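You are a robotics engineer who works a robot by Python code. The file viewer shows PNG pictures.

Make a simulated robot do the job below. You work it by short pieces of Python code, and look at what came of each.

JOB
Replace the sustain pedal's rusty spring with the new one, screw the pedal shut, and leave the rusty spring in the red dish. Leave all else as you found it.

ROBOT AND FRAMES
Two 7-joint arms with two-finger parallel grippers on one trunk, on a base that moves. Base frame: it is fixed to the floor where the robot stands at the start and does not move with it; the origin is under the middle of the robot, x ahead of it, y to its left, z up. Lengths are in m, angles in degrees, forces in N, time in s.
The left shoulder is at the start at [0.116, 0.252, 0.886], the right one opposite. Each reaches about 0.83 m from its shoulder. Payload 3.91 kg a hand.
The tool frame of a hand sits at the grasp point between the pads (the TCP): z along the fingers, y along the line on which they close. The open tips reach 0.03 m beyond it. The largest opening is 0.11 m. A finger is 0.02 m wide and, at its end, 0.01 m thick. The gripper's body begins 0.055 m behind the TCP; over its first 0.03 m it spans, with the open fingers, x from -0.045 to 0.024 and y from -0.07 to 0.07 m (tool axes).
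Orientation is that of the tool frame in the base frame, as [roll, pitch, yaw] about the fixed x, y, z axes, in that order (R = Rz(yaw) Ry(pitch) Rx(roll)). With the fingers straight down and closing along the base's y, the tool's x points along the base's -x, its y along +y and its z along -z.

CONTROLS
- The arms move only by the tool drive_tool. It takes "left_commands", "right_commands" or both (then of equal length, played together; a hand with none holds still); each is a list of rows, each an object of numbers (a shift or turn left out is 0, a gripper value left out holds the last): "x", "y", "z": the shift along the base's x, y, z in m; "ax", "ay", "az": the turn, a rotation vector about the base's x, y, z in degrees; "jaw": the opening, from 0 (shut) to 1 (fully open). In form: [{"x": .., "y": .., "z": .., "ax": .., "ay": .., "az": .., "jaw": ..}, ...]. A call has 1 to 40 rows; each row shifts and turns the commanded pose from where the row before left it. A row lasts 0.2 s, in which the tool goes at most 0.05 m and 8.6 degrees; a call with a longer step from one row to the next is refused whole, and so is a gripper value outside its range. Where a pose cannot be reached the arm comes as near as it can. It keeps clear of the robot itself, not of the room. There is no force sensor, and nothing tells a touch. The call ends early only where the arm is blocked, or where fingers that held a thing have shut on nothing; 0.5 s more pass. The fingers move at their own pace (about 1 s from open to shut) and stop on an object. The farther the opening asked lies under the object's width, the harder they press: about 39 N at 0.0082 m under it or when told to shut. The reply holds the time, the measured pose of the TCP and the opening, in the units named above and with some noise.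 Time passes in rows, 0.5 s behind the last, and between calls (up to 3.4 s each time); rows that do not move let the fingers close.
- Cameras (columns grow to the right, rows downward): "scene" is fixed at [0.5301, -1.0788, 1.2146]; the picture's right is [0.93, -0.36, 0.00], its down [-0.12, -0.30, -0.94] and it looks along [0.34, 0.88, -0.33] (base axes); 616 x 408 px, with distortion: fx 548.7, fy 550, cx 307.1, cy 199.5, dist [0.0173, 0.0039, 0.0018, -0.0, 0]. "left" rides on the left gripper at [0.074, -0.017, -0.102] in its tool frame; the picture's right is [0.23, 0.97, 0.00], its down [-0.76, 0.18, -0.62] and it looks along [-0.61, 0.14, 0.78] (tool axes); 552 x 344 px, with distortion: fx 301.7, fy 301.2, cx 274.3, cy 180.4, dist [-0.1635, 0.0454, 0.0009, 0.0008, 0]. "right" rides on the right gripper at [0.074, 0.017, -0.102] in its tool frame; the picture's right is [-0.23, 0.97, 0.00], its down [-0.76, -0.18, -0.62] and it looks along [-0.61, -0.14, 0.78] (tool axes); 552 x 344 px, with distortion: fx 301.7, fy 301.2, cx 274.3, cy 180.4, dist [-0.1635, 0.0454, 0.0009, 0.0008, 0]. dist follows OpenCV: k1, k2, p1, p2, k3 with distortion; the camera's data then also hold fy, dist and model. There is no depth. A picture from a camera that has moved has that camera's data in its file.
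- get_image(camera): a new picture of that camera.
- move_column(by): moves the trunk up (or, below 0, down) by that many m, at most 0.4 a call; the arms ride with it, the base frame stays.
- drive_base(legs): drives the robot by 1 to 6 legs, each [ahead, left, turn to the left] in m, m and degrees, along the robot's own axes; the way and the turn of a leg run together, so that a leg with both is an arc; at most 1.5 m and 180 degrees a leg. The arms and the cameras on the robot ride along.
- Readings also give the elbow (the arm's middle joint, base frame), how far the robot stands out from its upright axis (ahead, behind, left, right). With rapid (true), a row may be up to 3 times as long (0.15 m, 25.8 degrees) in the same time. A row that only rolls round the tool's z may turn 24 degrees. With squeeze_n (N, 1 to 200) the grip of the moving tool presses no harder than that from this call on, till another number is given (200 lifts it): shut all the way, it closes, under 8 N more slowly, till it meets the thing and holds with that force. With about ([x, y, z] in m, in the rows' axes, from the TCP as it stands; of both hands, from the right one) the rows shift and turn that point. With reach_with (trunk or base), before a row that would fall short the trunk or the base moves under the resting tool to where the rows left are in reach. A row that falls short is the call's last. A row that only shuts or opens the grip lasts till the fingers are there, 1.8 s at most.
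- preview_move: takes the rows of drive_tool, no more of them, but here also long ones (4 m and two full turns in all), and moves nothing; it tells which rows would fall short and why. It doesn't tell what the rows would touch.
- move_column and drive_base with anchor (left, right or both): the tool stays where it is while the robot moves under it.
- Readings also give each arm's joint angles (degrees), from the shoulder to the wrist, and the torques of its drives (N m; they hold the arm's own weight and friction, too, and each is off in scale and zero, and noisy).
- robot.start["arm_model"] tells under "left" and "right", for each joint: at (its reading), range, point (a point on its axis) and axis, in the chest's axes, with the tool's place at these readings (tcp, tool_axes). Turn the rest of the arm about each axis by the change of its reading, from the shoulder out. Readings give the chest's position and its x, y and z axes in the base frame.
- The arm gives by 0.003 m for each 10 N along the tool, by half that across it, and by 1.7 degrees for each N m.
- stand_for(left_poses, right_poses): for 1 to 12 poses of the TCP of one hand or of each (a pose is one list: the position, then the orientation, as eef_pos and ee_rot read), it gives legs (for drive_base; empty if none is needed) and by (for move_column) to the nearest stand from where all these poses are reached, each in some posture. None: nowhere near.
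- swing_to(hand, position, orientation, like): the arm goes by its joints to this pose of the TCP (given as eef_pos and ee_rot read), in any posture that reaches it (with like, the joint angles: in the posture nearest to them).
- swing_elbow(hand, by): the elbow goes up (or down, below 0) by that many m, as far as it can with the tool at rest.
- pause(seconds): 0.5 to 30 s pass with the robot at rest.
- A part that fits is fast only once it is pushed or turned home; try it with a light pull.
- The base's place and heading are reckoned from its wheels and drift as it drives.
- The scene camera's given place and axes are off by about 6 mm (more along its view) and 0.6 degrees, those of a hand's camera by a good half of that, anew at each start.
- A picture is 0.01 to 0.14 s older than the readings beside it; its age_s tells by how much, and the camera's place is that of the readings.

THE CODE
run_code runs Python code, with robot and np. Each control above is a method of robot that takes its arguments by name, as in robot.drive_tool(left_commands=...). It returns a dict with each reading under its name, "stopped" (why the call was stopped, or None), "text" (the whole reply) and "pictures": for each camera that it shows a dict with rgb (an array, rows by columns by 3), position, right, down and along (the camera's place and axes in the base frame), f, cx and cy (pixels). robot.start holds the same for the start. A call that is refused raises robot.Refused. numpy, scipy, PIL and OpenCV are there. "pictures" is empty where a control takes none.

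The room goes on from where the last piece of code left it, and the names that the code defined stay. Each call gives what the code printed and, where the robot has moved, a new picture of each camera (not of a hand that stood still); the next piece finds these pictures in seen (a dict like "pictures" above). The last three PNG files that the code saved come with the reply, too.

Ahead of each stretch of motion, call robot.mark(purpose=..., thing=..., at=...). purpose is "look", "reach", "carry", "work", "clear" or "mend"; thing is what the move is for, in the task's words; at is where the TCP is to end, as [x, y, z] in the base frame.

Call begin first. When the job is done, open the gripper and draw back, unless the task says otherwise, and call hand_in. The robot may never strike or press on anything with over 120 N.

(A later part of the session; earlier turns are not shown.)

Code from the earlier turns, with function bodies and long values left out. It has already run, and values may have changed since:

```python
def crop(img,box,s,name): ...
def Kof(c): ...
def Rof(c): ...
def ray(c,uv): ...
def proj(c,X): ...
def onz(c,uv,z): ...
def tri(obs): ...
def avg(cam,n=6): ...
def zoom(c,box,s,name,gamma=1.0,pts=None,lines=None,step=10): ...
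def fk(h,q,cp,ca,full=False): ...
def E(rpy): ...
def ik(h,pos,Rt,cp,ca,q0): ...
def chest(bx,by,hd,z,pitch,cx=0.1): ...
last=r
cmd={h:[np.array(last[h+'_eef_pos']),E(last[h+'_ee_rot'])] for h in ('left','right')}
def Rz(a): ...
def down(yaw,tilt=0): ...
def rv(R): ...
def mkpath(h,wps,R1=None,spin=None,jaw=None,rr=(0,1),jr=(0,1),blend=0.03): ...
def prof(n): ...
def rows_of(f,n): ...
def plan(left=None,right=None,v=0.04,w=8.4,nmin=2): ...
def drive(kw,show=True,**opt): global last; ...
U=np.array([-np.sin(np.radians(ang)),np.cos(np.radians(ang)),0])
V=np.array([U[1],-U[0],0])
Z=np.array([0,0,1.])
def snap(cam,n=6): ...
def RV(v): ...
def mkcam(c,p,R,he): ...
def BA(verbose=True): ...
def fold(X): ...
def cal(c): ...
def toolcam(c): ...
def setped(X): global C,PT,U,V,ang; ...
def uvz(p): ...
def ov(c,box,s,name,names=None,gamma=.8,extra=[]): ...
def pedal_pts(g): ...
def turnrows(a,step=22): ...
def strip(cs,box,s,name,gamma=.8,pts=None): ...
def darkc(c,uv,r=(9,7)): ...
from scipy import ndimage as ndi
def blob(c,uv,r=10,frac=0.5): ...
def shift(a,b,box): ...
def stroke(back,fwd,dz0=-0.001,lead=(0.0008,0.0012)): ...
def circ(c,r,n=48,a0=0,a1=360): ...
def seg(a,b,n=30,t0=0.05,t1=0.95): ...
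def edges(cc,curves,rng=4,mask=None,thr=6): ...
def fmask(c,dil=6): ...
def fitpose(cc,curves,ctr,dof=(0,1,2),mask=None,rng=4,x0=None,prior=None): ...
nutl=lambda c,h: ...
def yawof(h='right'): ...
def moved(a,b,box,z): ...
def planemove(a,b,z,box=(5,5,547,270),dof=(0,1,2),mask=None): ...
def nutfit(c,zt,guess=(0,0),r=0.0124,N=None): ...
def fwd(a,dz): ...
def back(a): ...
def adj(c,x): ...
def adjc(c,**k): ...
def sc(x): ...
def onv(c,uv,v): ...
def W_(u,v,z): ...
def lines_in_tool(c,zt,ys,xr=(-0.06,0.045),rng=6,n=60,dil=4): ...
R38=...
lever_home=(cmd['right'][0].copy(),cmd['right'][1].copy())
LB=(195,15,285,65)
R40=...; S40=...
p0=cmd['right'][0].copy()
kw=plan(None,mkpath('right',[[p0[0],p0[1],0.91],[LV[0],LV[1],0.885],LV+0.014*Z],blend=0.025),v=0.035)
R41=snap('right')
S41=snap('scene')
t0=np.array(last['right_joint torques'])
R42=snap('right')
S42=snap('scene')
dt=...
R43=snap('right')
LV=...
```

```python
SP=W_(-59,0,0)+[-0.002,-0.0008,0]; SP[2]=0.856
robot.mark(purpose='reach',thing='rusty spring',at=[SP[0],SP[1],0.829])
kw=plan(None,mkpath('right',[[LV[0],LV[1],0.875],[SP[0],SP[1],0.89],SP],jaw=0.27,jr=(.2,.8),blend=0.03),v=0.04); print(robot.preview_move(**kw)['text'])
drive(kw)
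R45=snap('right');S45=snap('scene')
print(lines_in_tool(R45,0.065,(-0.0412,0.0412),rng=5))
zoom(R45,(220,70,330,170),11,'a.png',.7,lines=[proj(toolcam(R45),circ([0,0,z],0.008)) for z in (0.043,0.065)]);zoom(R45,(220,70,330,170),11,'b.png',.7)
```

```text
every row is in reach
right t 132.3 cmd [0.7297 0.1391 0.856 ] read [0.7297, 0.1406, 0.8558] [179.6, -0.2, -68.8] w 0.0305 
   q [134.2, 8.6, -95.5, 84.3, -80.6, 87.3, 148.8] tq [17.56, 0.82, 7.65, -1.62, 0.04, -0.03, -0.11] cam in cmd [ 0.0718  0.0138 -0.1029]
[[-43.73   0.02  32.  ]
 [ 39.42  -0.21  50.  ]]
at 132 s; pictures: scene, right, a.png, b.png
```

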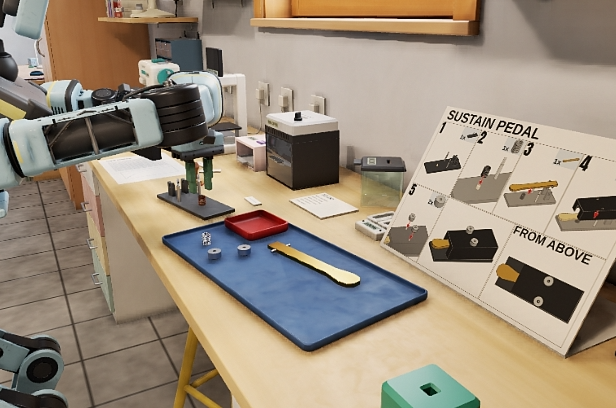

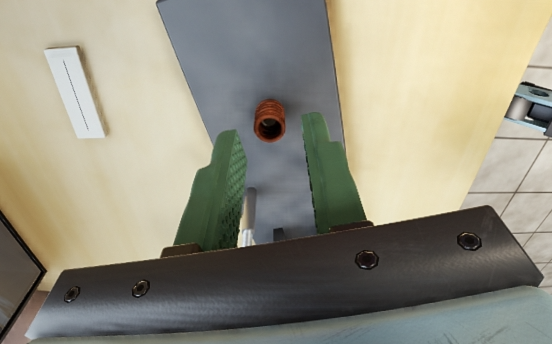

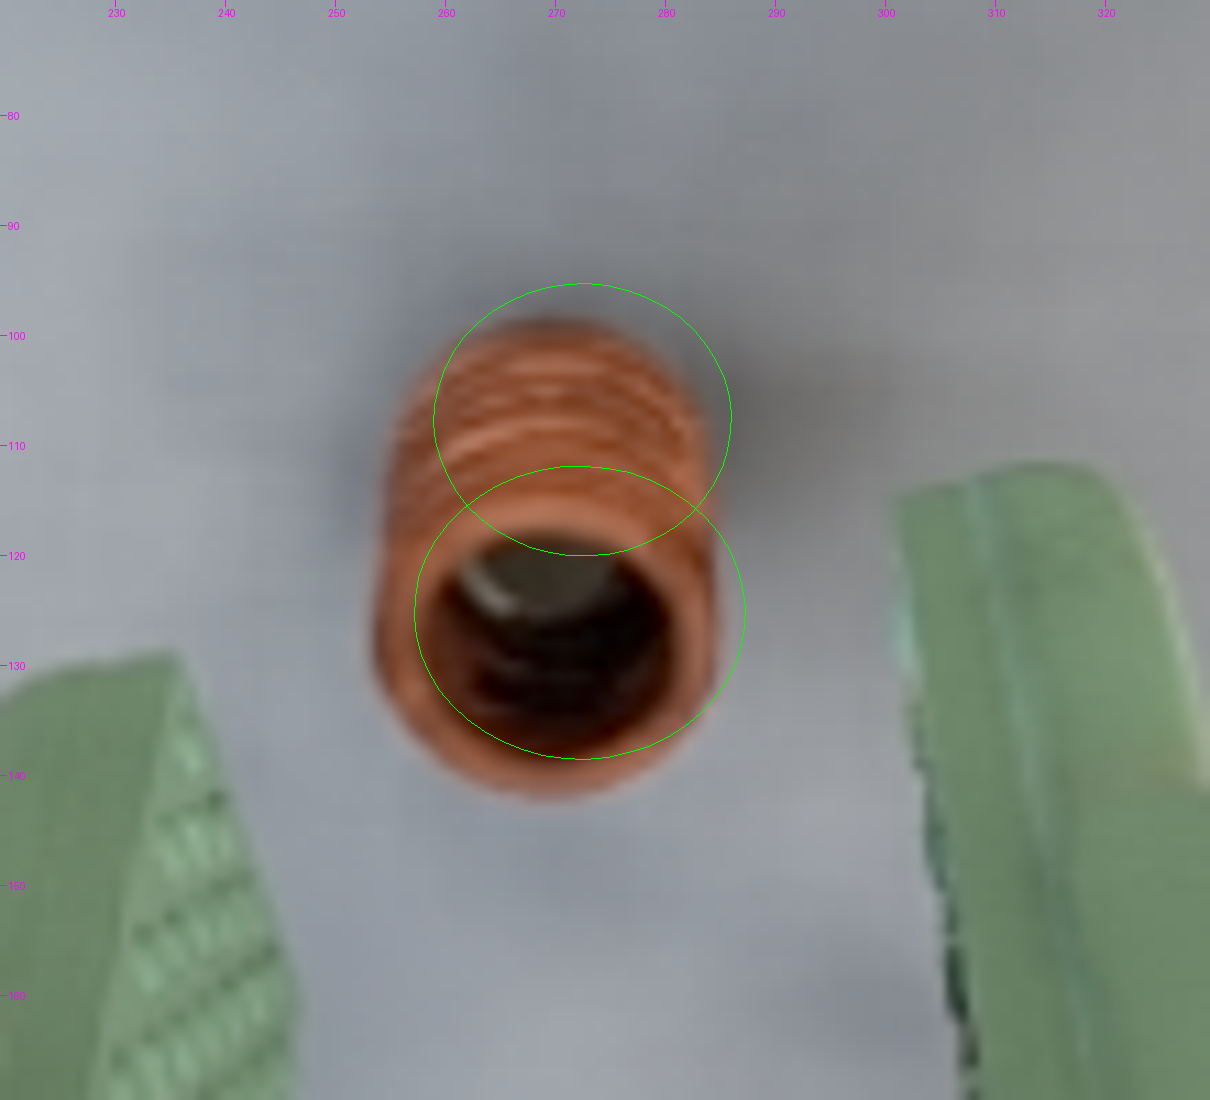

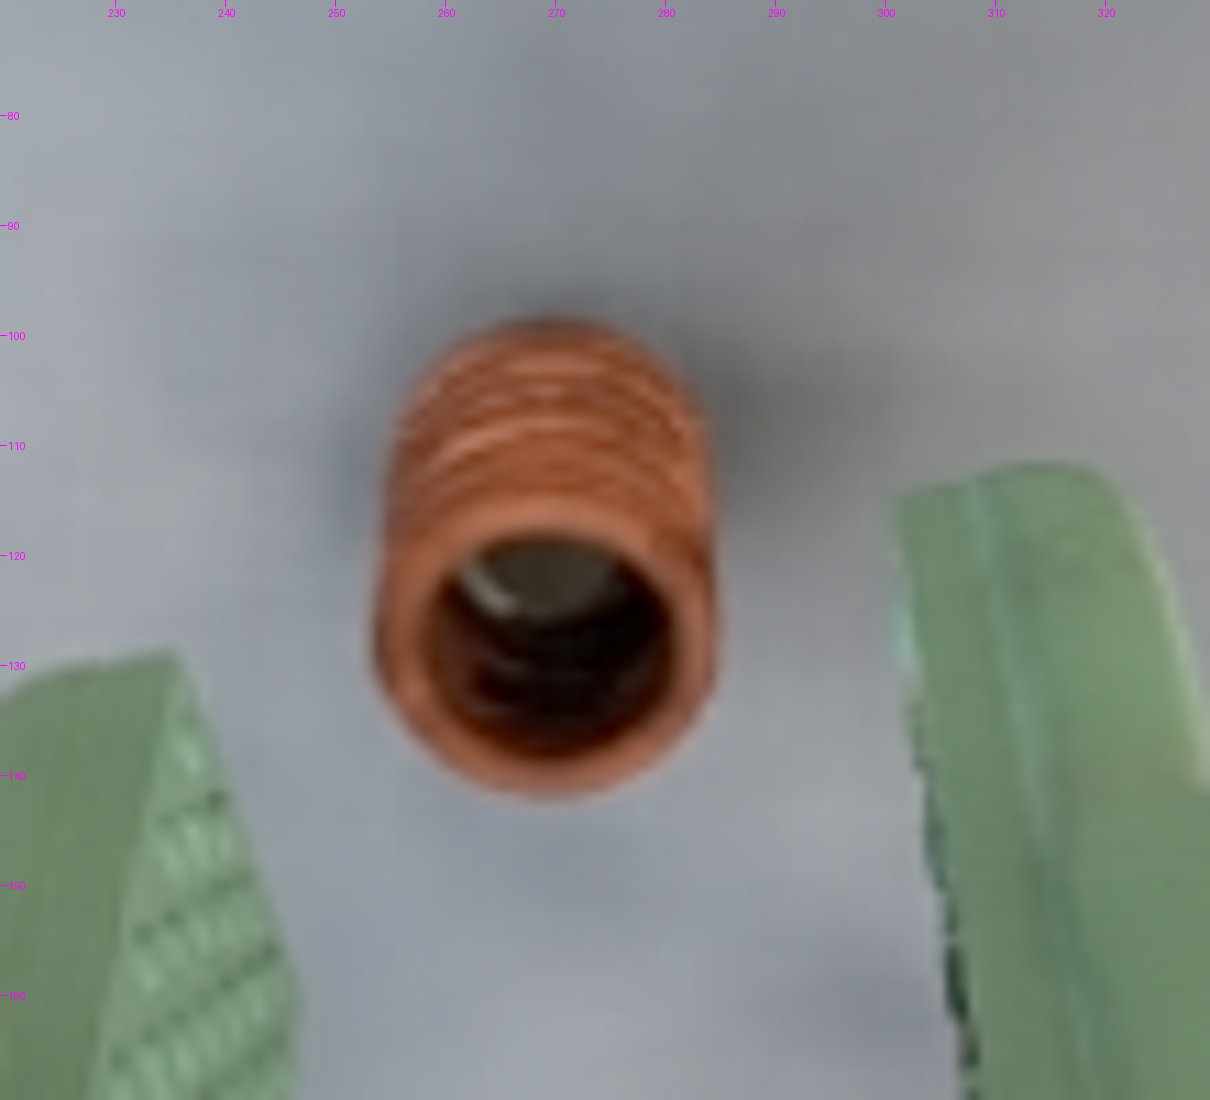

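```python
o=onz(toolcam(R45),(269.3,128.3),0.0432); print(o)
SP=cmd['right'][0]+cmd['right'][1]@[o[0],o[1]*0.85,0]; SP[2]=0.827
drive(plan(None,mkpath('right',[SP+0.018*Z,SP],blend=0.005),v=0.01))
R46=snap('right'); b=blob(R46,(272,153),18,0.4); o=onz(toolcam(R46),b[:2],0.0142); print(b,o,lines_in_tool(R46,0.036,(-0.0412,0.0412),rng=5))
drive({'right_commands':[{'jaw':0.0}]},squeeze_n=18)
R47=snap('right')
robot.mark(purpose='carry',thing='rusty spring',at=[0.813,-0.038,0.824])
drive({'right_commands':[{'z':0.001},{'z':0.002},{'z':0.002}]})
R48=snap('right'); print(shift(R47,R48,(252,120,292,172)),lines_in_tool(R48,0.041,(-0.0412,0.0412),rng=5))
strip([R46,R47,R48],(225,95,320,195),5,'a.png',.7)
```

```text
[-0.0014 -0.0019  0.0432]
right t 133.6 cmd [0.7307 0.141  0.827 ] read [0.7323, 0.1423, 0.8272] [179.6, -0.2, -68.8] w 0.0305 
   q [131.6, 8.2, -97.1, 83.8, -82.8, 85.0, 148.7] tq [16.99, -0.39, 7.97, -1.37, 0.02, -0.08, -0.09] cam in cmd [ 0.0735  0.0133 -0.1027]
[275.2207 154.7954 466.56  ] [0.0001 0.0016 0.0142] [[-40.29  -0.16  32.  ]
 [ 42.43  -0.12  49.  ]]
right t 134.8 cmd [0.7307 0.141  0.827 ] read [0.7322, 0.1424, 0.8271] [179.6, -0.2, -68.7] w 0.0166 
   q [131.6, 8.1, -97.1, 83.9, -82.8, 85.0, 148.8] tq [18.0, -0.35, 8.19, -1.77, 0.02, -0.03, -0.16] cam in cmd [ 0.0734  0.0135 -0.1026]
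right t 135.7 cmd [0.7307 0.141  0.832 ] read [0.7325, 0.1423, 0.8318] [179.5, -0.2, -68.7] w 0.0166 
   q [132.0, 8.2, -96.8, 83.7, -82.4, 85.4, 148.5] tq [18.67, 1.06, 8.21, -2.76, -0.38, 0.04, -0.07] cam in cmd [ 0.0735  0.0131 -0.1022]
[0.11 0.01] [[-40.9   -0.14  35.  ]
 [ 42.26  -0.13  60.  ]]
at 136 s; pictures: scene, right, a.png
```

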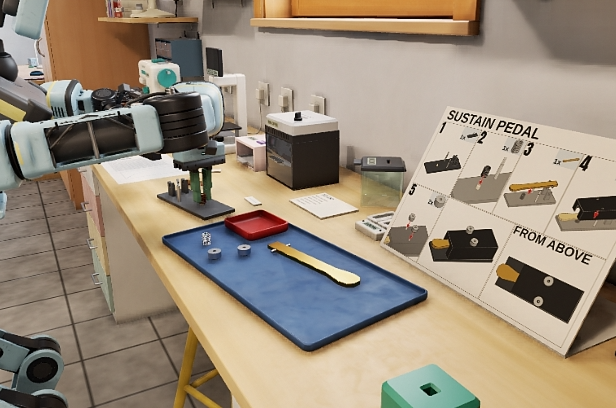

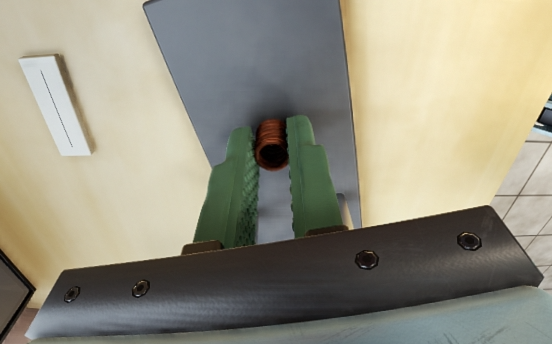

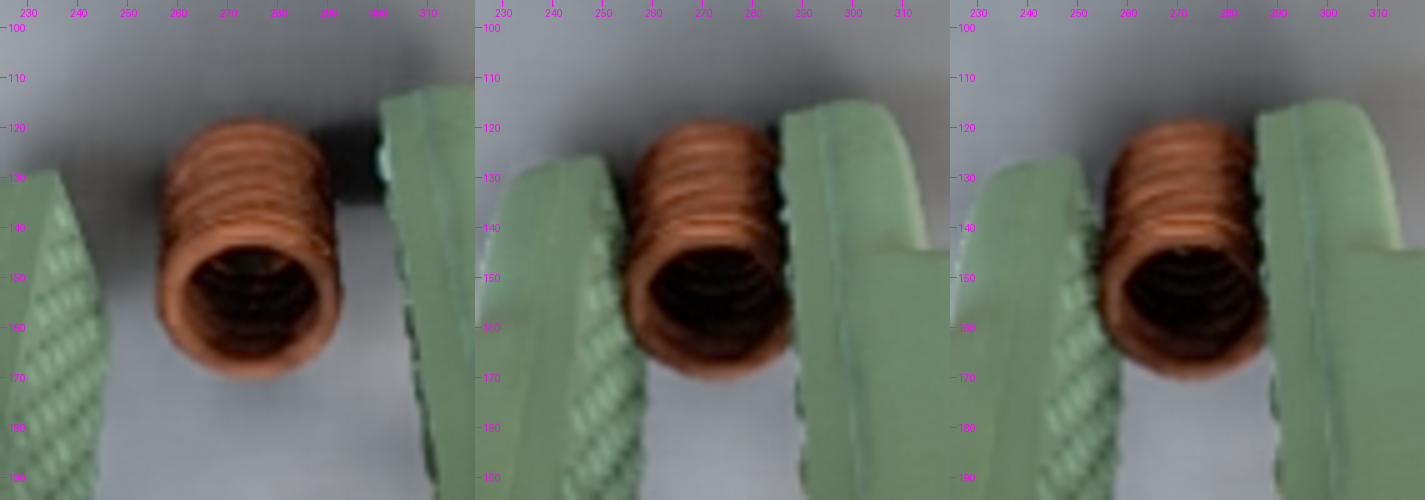

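```python
drive({'right_commands':[{'z':0.003},{'z':0.005},{'z':0.007},{'z':0.009},{'z':0.006}]})
R49=snap('right'); s=shift(R47,R49,(256,135,288,170)); print(s,lines_in_tool(R49,0.071,(-0.0412,0.0412),rng=5))
zoom(R49,(220,70,330,180),10,'a.png',.7)
if np.abs(s).max()<1 and not last['stopped']:
    D=np.array([0.812,-0.039,0.8228]);p0=cmd['right'][0].copy()
    kw=plan(None,mkpath('right',[p0+0.008*Z,[D[0],D[1],0.87],D+0.004*Z],blend=0.025),v=0.035); kw['right_commands']+=[{'z':-0.0025},{'z':-0.0015}]
    print(robot.preview_move(**kw)['text']); drive(kw); R50=snap('right')
```

```text
right t 137.1 cmd [0.7307 0.141  0.862 ] read [0.732, 0.1425, 0.8621] [179.8, -0.2, -68.9] w 0.0166 
   q [135.1, 8.3, -95.8, 83.5, -79.6, 87.2, 148.3] tq [18.33, -0.35, 8.46, -1.66, 0.13, 0.06, -0.07] cam in cmd [ 0.0735  0.013  -0.1013]
[-0.    0.02] [[-41.55  -0.14  40.  ]
 [ 41.91  -0.22  60.  ]]
every row is in reach
right t 139.3 cmd [ 0.812  -0.039   0.8228] read [0.8139, -0.0389, 0.8248] [179.9, -0.3, -68.8] w 0.0166 
   q [131.7, 31.0, -98.9, 85.1, -84.1, 85.3, 127.3] tq [16.17, -1.4, 7.71, -1.64, 0.13, -0.17, -0.22] cam in cmd [ 0.0747  0.0142 -0.1039]
at 139 s; pictures: scene, right, a.png
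```

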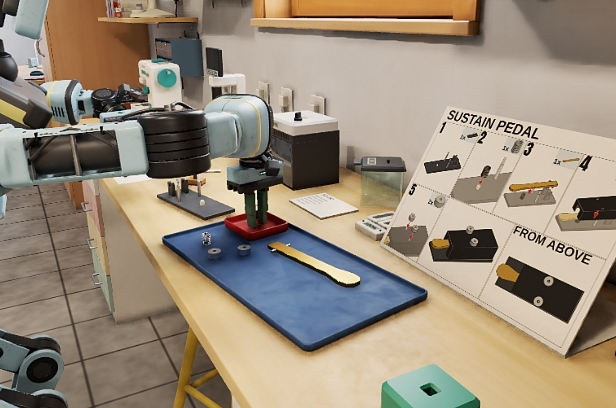

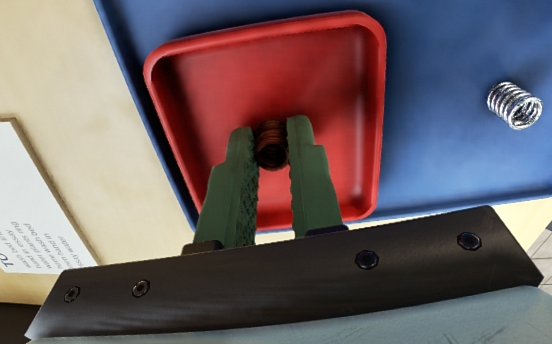

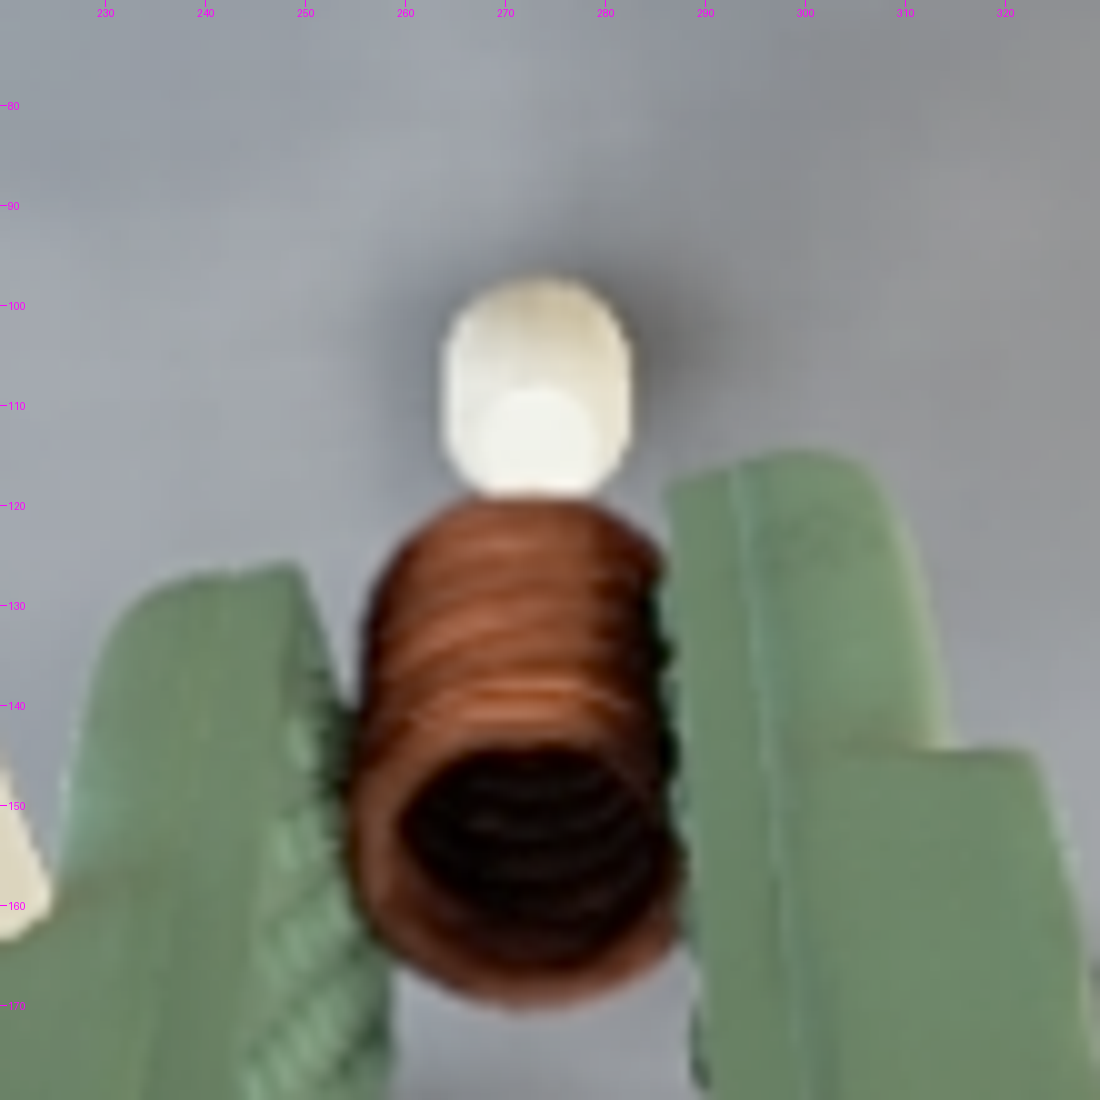

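```python
robot.mark(purpose='clear',thing='rusty spring',at=(D+0.03*Z).tolist())
drive({'right_commands':[{'jaw':0.27}]})
NS=np.array([0.6985,-0.078,0.8205])
robot.mark(purpose='reach',thing='new spring',at=NS.tolist())
kw=plan(None,mkpath('right',[[D[0],D[1],0.872],[NS[0],NS[1],0.872],NS+0.024*Z],blend=0.022),v=0.03); print(robot.preview_move(**kw)['text']); drive(kw)
R51=snap('right')
zoom(R51,(220,80,330,180),10,'a.png',1,lines=[proj(toolcam(R51),circ([0,0,z],0.0083)) for z in (0.0382,0.059)])
```

```text
right t 139.9 cmd [ 0.812  -0.039   0.8228] read [0.8155, -0.0374, 0.8221] [179.8, -0.3, -68.8] w 0.0296 
   q [131.5, 31.0, -99.0, 85.1, -84.2, 85.1, 127.3] tq [18.39, -1.51, 8.23, -1.62, 0.1, -0.04, -0.16] cam in cmd [ 0.0753  0.0139 -0.1009]
every row is in reach
right t 142.1 cmd [ 0.6985 -0.078   0.8445] read [0.7015, -0.0761, 0.8439] [179.8, -0.2, -68.9] w 0.0296 
   q [136.2, 46.2, -98.7, 115.3, -83.4, 86.4, 142.1] tq [14.45, -1.13, 7.42, -2.08, 0.01, -0.14, -0.17] cam in cmd [ 0.0736  0.0128 -0.1024]
at 142 s; pictures: scene, right, a.png
```

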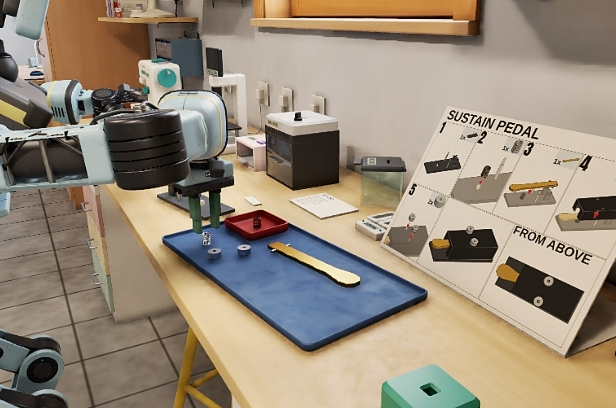

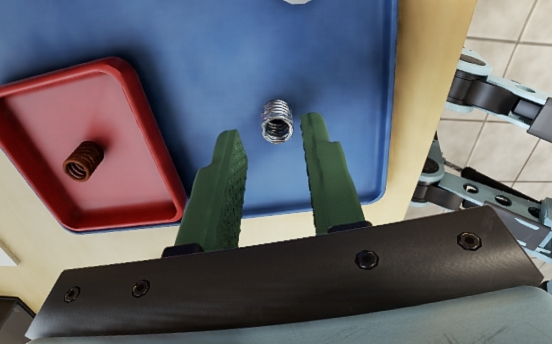

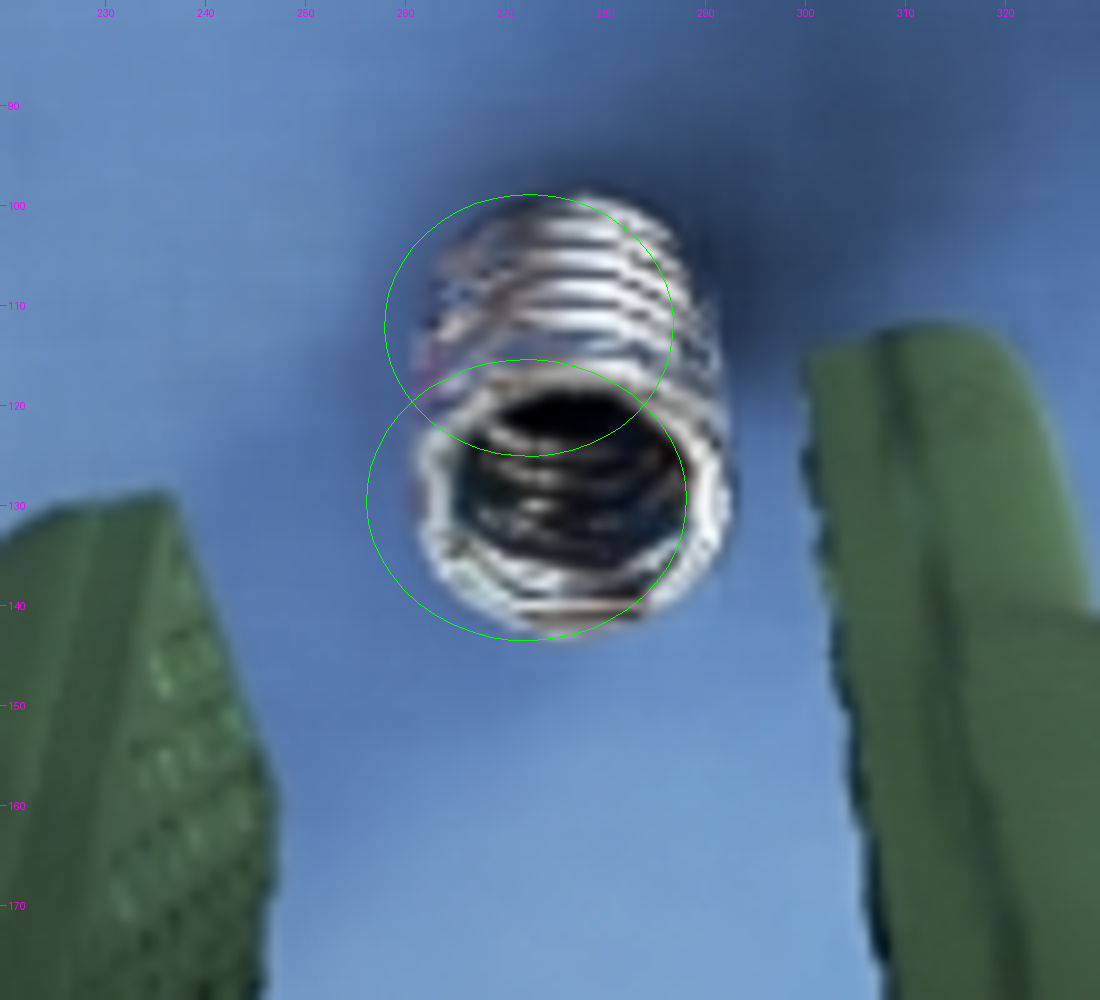

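```python
o=onz(toolcam(R51),(276.8,129.6),0.0382); print(o)
NS=cmd['right'][0]+cmd['right'][1]@[o[0],o[1]*0.85,0]; NS[2]=0.8205
drive(plan(None,mkpath('right',[NS+0.014*Z,NS],blend=0.005),v=0.01))
R52=snap('right')
drive({'right_commands':[{'jaw':0.0}]},squeeze_n=18)
R53=snap('right')
strip([R47,R52,R53],(225,95,320,195),5,'a.png',.9)
```

```text
[-0.0004  0.0024  0.0382]
right t 143.3 cmd [ 0.6965 -0.0784  0.8205] read [0.6976, -0.0762, 0.8204] [179.8, -0.3, -68.8] w 0.0296 
   q [133.6, 46.4, -99.9, 116.1, -86.5, 84.4, 142.9] tq [15.03, -0.87, 8.07, -0.85, 0.15, 0.1, -0.06] cam in cmd [ 0.074   0.0139 -0.1005]
right t 144.6 cmd [ 0.6965 -0.0784  0.8205] read [0.6975, -0.0764, 0.8207] [179.9, -0.2, -68.8] w 0.0166 
   q [133.6, 46.4, -99.9, 116.2, -86.5, 84.4, 142.9] tq [14.35, -1.76, 8.12, -1.29, 0.1, -0.07, -0.2] cam in cmd [ 0.0741  0.0141 -0.1008]
at 145 s; pictures: scene, right, a.png
```

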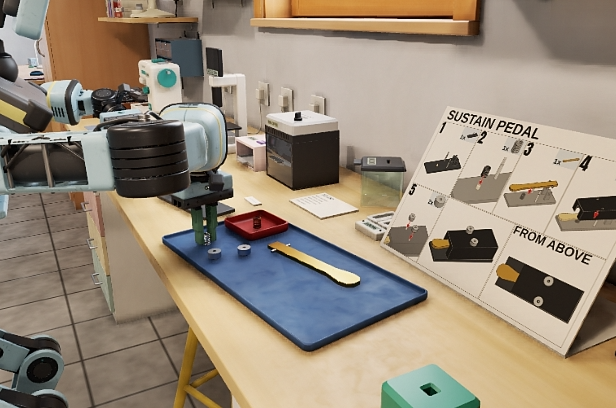

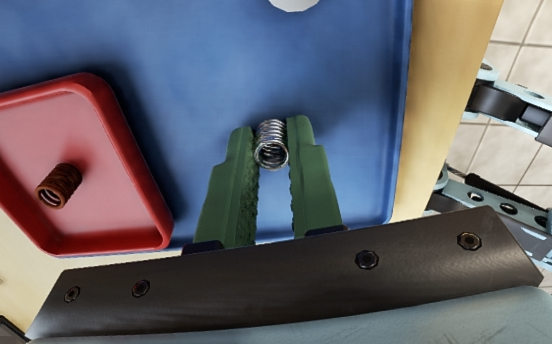

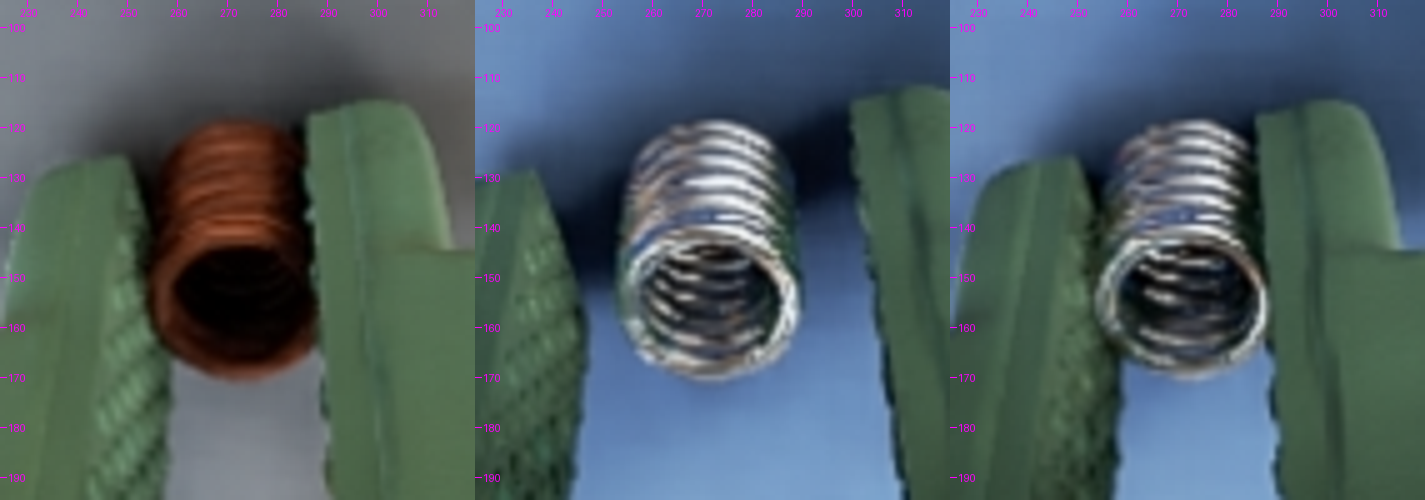

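```python
robot.mark(purpose='carry',thing='new spring',at=SP.tolist())
T=SP-0.0005*V
kw=plan(None,mkpath('right',[[NS[0],NS[1],0.865],[T[0],T[1],0.895],[T[0],T[1],0.845]],blend=0.025),v=0.035); print(robot.preview_move(**kw)['text']); drive(kw)
R54=snap('right')
print(lines_in_tool(R54,0.054,(-0.0412,0.0412),rng=5))
def pegfit(c,zb):
    tc=toolcam(c); return fitpose(tc,[circ([0,0,zb],0.0055,40,-60,85)],np.array([0,0,zb]),dof=(0,1),rng=3)
print(pegfit(R49,0.071),pegfit(R54,0.054))
print(planemove(R49,R54,0.783,box=(5,5,150,200),dof=(0,1,2)),cmd['right'][0]-R49['cmd'][0])
zoom(R54,(220,80,330,180),10,'a.png',1,lines=[proj(toolcam(R54),circ([0,0,z],0.0055)) for z in (0.054,)])
```

```text
every row is in reach
right t 147.3 cmd [0.7302 0.1408 0.845 ] read [0.7297, 0.1416, 0.8458] [179.9, -0.3, -68.9] w 0.0166 
   q [133.9, 8.4, -97.1, 84.6, -80.8, 85.4, 149.0] tq [18.12, -0.52, 8.44, -2.09, 0.12, 0.08, -0.24] cam in cmd [ 0.0721  0.0171 -0.1018]
[[-43.55   0.03  38.  ]
 [ 39.57  -0.2   60.  ]]
(array([-1.57,  0.08,  0.  ,  0.  ,  0.  ,  0.  ]), 40, 0.11) (array([-0.49, -2.08,  0.  ,  0.  ,  0.  ,  0.  ]), 40, 0.12)
[-1.79  0.08  0.47] [-0.0005 -0.0002 -0.017 ]
at 147 s; pictures: scene, right, a.png
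```

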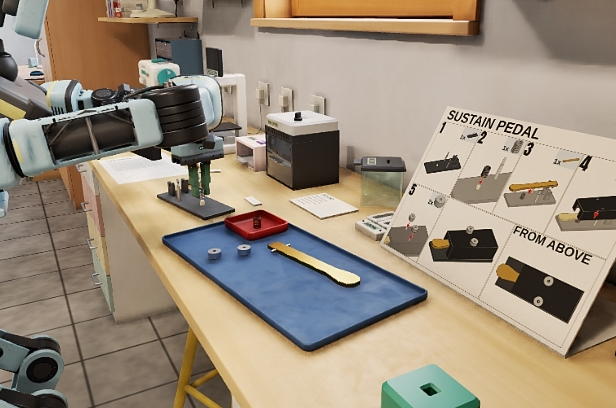

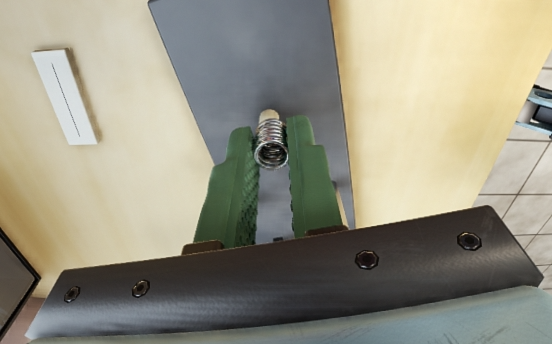

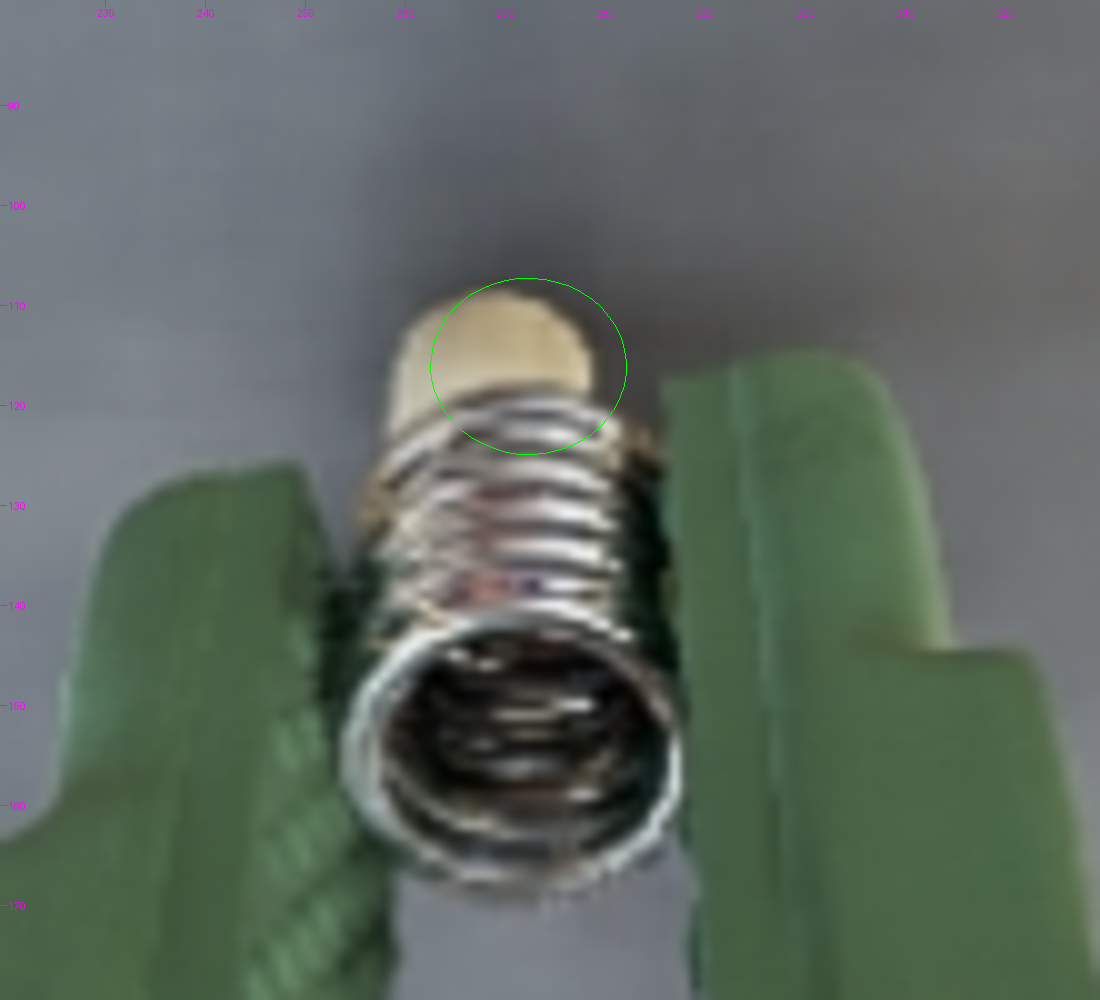

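```python
def row(d,**k): return dict(x=float(d[0]),y=float(d[1]),z=float(d[2]),**k)
d=cmd['right'][1]@[-0.0003,-0.0016,0]
drive({'right_commands':[row(d*0.7-0.001*Z),row(d*0.3-0.002*Z)]})
R55=snap('right'); o=lines_in_tool(R55,0.051,(-0.0412,0.0412),rng=5); p=pegfit(R55,0.051); print(o,p)
t0=np.array(last['right_joint torques'])
if abs(o[:,0].mean())<0.9 and abs(p[0][0])<1.0:
    d=cmd['right'][1]@[0,o[:,0].mean()/1000*0.6,0]
    drive({'right_commands':[row(d-0.002*Z),{'z':-0.003},{'z':-0.003},{'z':-0.003},{'z':-0.0025},{'z':-0.0015},{'z':-0.001}]})
    R56=snap('right'); print(lines_in_tool(R56,0.036,(-0.0412,0.0412),rng=5),np.array(last['right_joint torques'])-t0)
    print(planemove(R47,R56,0.783,box=(5,5,150,200)),cmd['right'][0]-R47['cmd'][0])
    strip([R47,R55,R56],(225,95,320,195),5,'a.png',.9)
```

```text
right t 148.0 cmd [0.7316 0.1416 0.842 ] read [0.7315, 0.1436, 0.8428] [179.8, -0.3, -68.8] w 0.0166 
   q [133.6, 8.2, -97.2, 83.9, -81.0, 85.3, 148.6] tq [17.69, -0.02, 8.19, -1.57, -0.03, -0.06, -0.09] cam in cmd [ 0.072   0.016  -0.1022]
[[-41.13  -0.1   38.  ]
 [ 42.1   -0.17  60.  ]] (array([-0.72,  0.42,  0.  ,  0.  ,  0.  ,  0.  ]), 40, 0.1)
right t 149.6 cmd [0.7314 0.1415 0.826 ] read [0.7325, 0.1434, 0.8268] [179.9, -0.3, -68.8] w 0.0166 
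   q [132.2, 8.1, -98.1, 84.0, -82.2, 84.1, 148.8] tq [17.02, -0.26, 7.34, -1.2, -0.2, -0.18, -0.1] cam in cmd [ 0.0728  0.0153 -0.1029]
[[-40.86  -0.14  34.  ]
 [ 42.23  -0.1   60.  ]] [-0.67 -0.24 -0.85  0.37 -0.17 -0.12 -0.01]
[-0.88 -0.53  0.94] [ 0.0006  0.0006 -0.001 ]
at 150 s; pictures: scene, right, a.png
```

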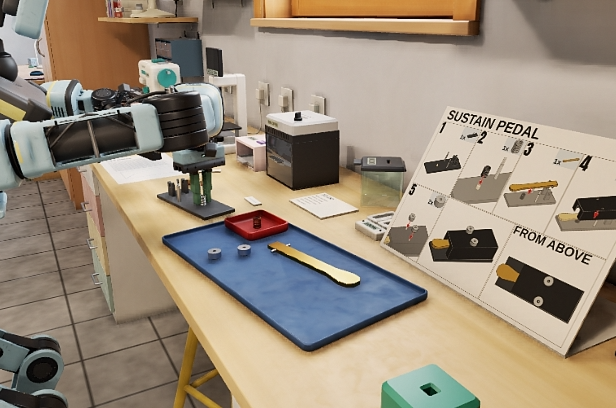

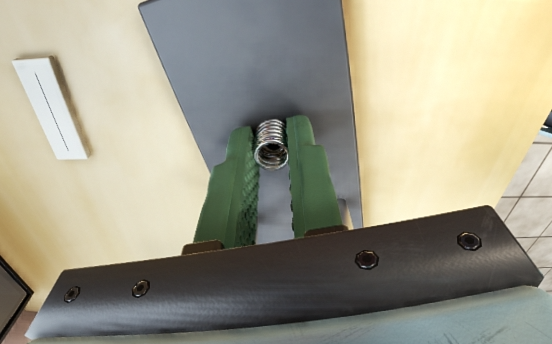

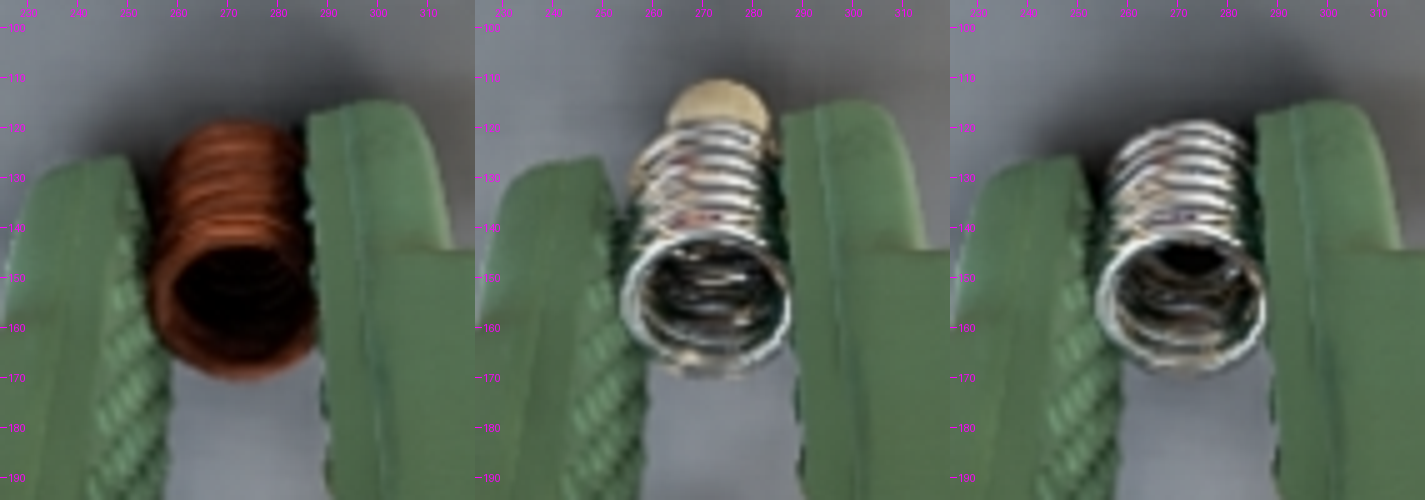

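```python
robot.mark(purpose='work',thing='new spring (press home)',at=cmd['right'][0].tolist())
drive({'right_commands':[row(-0.0003*V-0.0018*Z)]})
R57=snap('right'); print(planemove(R47,R57,0.783,box=(5,5,150,200)),cmd['right'][0]-R47['cmd'][0])
robot.mark(purpose='clear',thing='new spring',at=(SP+0.035*Z).tolist())
drive({'right_commands':[{'z':0.0023},{'jaw':0.27},{'z':0.006},{'z':0.013},{'z':0.0105}]})
R58=snap('right');S58=snap('scene')
strip([R45,R58],(225,80,320,160),7,'a.png',.9);strip([S45,S58],(160,165,240,225),8,'b.png',.7)
print(lines_in_tool(R58,0.065,(-0.0412,0.0412),rng=5))
```

```text
right t 150.1 cmd [0.7311 0.1414 0.8242] read [0.7325, 0.1434, 0.8268] [180.0, -0.4, -68.7] w 0.0166 
   q [132.2, 8.1, -98.1, 84.0, -82.3, 84.0, 148.8] tq [14.33, 0.36, 6.26, -1.36, -0.13, -0.35, -0.12] cam in cmd [ 0.0729  0.0152 -0.1047]
[-0.66 -0.46  2.99] [ 0.0004  0.0005 -0.0028]
right t 151.7 cmd [0.7311 0.1414 0.856 ] read [0.7334, 0.1414, 0.8554] [180.0, -0.3, -68.8] w 0.0294 
   q [134.5, 8.2, -96.3, 83.6, -80.3, 86.4, 148.4] tq [17.87, -0.41, 8.12, -2.06, 0.12, 0.07, -0.19] cam in cmd [ 0.0734  0.0147 -0.1007]
[[-40.9   -0.15  32.  ]
 [ 43.04  -0.25  51.  ]]
at 152 s; pictures: scene, right, a.png, b.png
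```

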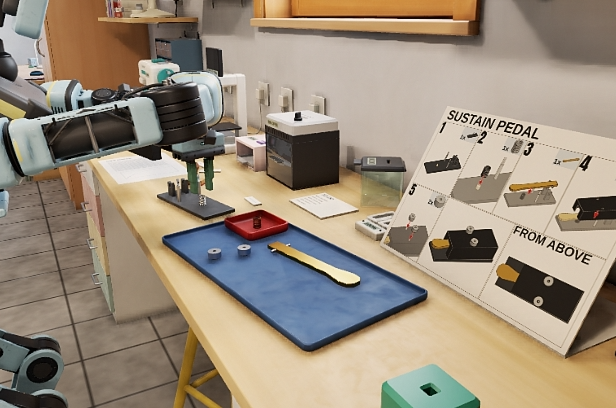

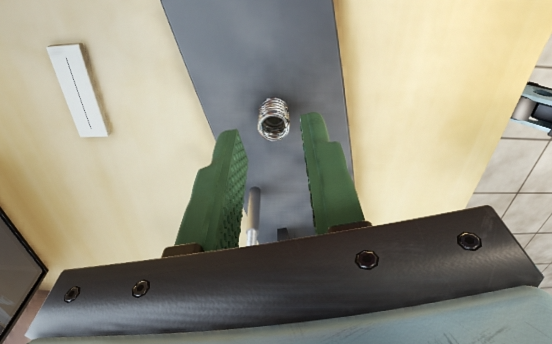

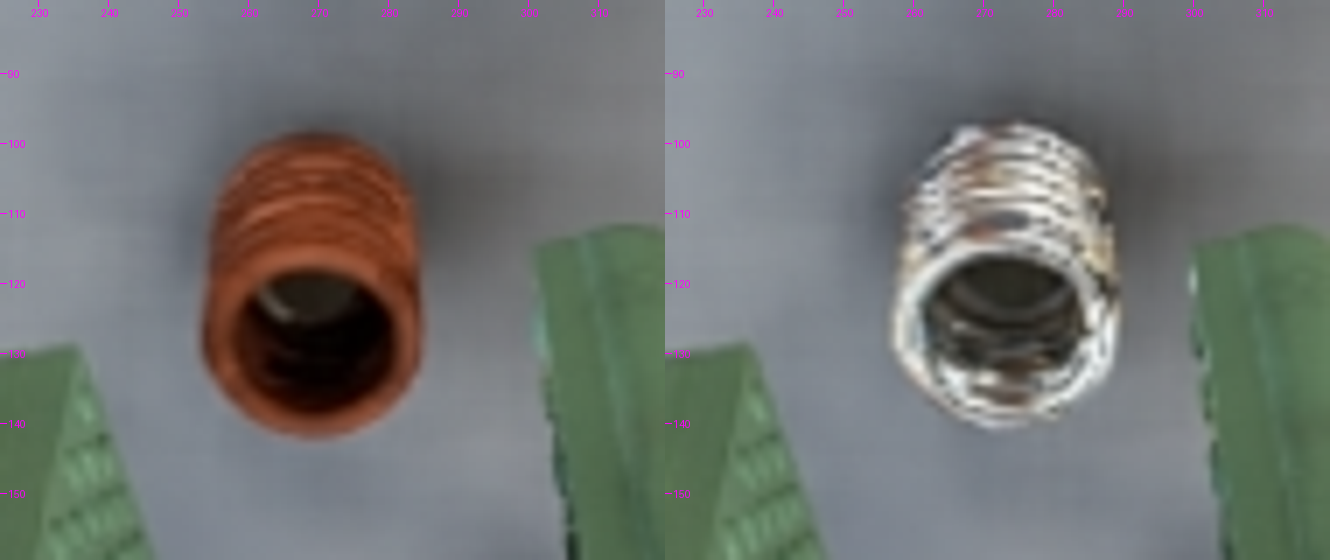

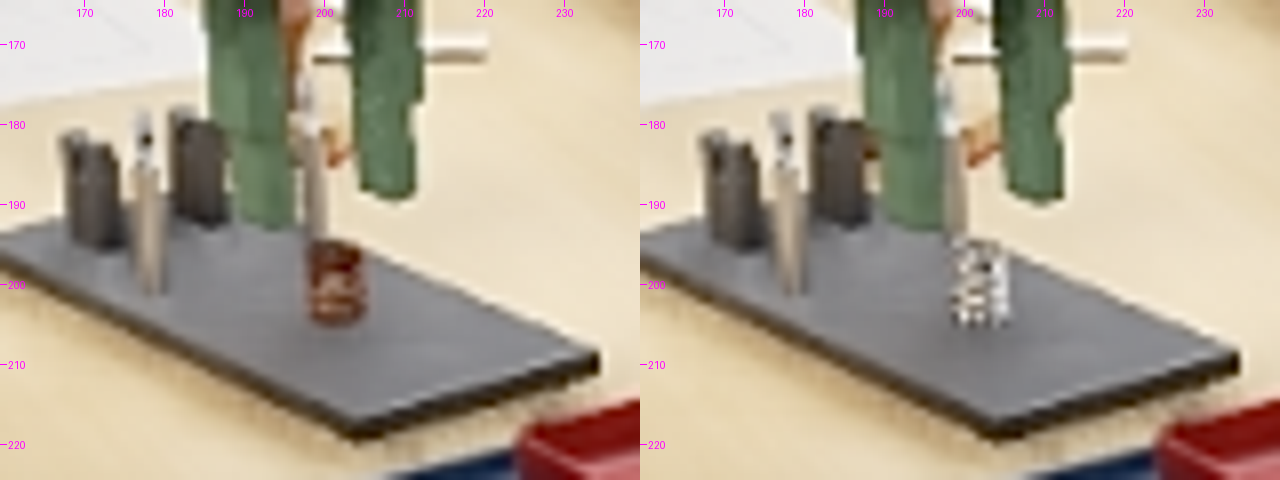

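```python
LVg=np.array([LV[0]-0.0005,LV[1]-0.0005,0.8157]);p0=cmd['right'][0].copy()
robot.mark(purpose='reach',thing='pedal lever',at=LVg.tolist())
kw=plan(None,mkpath('right',[p0+0.018*Z,[LVg[0],LVg[1],0.87],LVg+0.004*Z],jaw=0.33,jr=(.1,.6),blend=0.028),v=0.04); print(robot.preview_move(**kw)['text']); drive(kw)
R59=snap('right')
def seamx(c,zt):
    tc=toolcam(c); xs=np.arange(0.044,0.057,0.00005); g=c['rgb'][...,:2].mean(2); acc=0
    for y in np.linspace(-0.008,0.008,17):
        uv=proj(tc,np.c_[xs,0*xs+y,0*xs+zt]); acc=acc+np.log(ndi.map_coordinates(g,[uv[:,1],uv[:,0]],order=3))
    acc=acc-ndi.gaussian_filter1d(acc,25); return round(xs[acc.argmin()]*1000,2)
print(seamx(R38,.0235),seamx(R40,.0235),seamx(R43,.0235),seamx(R59,.0275),lines_in_tool(R59,0.0275,(-0.0122,0.0122)))
```

```text
every row is in reach
right t 154.9 cmd [ 0.8565 -0.2455  0.8197] read [0.8571, -0.2443, 0.8206] [179.9, -0.1, -68.6] w 0.0351 
   q [130.8, 49.1, -98.9, 75.0, -85.4, 86.5, 99.2] tq [17.71, -1.44, 7.92, -0.8, -0.02, -0.1, -0.15] cam in cmd [ 0.0743  0.0153 -0.1032]
50.05 50.05 49.85 50.75 [[-13.3    0.22  60.  ]
 [ 12.05  -0.1   60.  ]]
at 155 s; pictures: scene, right
```

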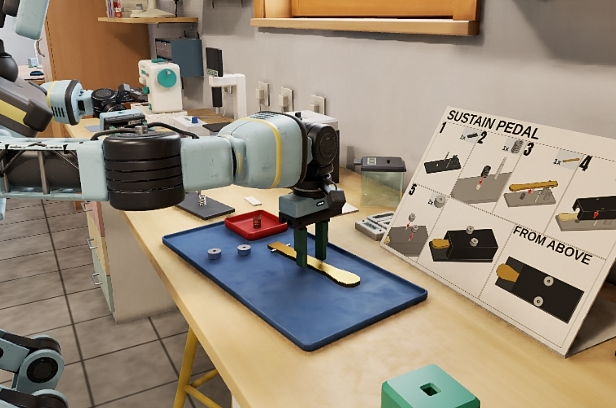

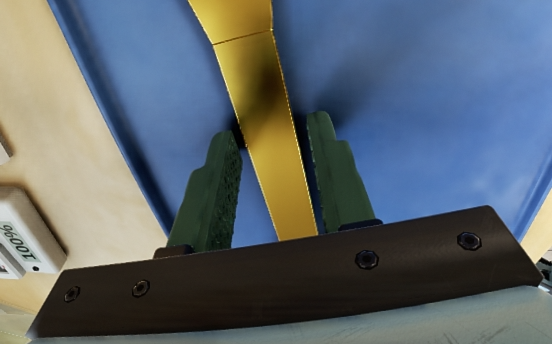

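```python
d=cmd['right'][1]@[0.0005,-0.0003,0]
drive({'right_commands':[row(d-0.0025*Z),{'z':-0.0018},{'jaw':0.0}]},squeeze_n=45)
R60=snap('right'); print(seamx(R60,.0235),lines_in_tool(R60,0.0235,(-0.0122,0.0122)),shift(R38,R60,LB),planemove(R43,R60,0.788,box=(5,5,170,270)),cmd['right'][0]-R43['cmd'][0])
if 0.024<last['right_gripper_width']<0.0265:
    T=lever_home[0]+0.0008*V;p0=cmd['right'][0].copy()
    robot.mark(purpose='carry',thing='pedal lever',at=T.tolist())
    kw=plan(None,mkpath('right',[[p0[0],p0[1],0.885],[T[0],T[1],0.912],T+0.017*Z],lever_home[1],blend=0.025),v=0.035); print(robot.preview_move(**kw)['text']); drive(kw)
    R61=snap('right');S61=snap('scene')
    print(seamx(R61,.0235),lines_in_tool(R61,0.0235,(-0.0122,0.0122)),shift(R40,R61,LB),lines_in_tool(R61,0.071,(-0.0412,0.0412),rng=5))
    for ref in (R38,R40):
        e=planemove(ref,R61,0.783,box=(5,5,150,200))+(cmd['right'][0]-ref['cmd'][0])*1000; print('rel to ref u,v,z',e@U,e@V,e[2])
    strip([R40,R61],(0,0,380,260),1.9,'a.png',.7);strip([S40,S61],(150,160,250,225),7,'b.png',.6)
```

```text
right t 156.1 cmd [ 0.857  -0.2459  0.8154] read [0.858, -0.2456, 0.816] [-180.0, -0.2, -68.6] w 0.0252 
   q [130.3, 48.9, -99.0, 74.6, -85.6, 85.9, 99.0] tq [17.6, -1.54, 7.74, -1.34, -0.02, -0.04, -0.13] cam in cmd [ 0.0739  0.0148 -0.1024]
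49.75 [[-12.7    0.18  57.  ]
 [ 12.65   0.35  21.  ]] [0.52 0.54] [-0.12  0.82 -1.03] [-0.     -0.0009  0.0014]
every row is in reach
right t 160.1 cmd [0.7224 0.1614 0.862 ] read [0.7225, 0.1623, 0.8629] [-180.0, -0.1, -68.6] w 0.0252 
   q [136.4, 5.3, -96.6, 82.5, -78.4, 86.2, 149.9] tq [18.03, 0.97, 8.09, -2.28, -0.01, -0.1, -0.14] cam in cmd [ 0.073   0.0166 -0.1034]
49.95 [[-12.83   0.25  46.  ]
 [ 12.05  -0.19  19.  ]] [0.14 0.07] [[-42.02  -0.15  34.  ]
 [ 40.6   -0.11  60.  ]]
rel to ref u,v,z 1.049850549101827 -1.5280708375284915 19.500000000000014
rel to ref u,v,z 0.3853751169374656 -0.8628848484622867 6.060000000000114
at 160 s; pictures: scene, right, a.png, b.png
```

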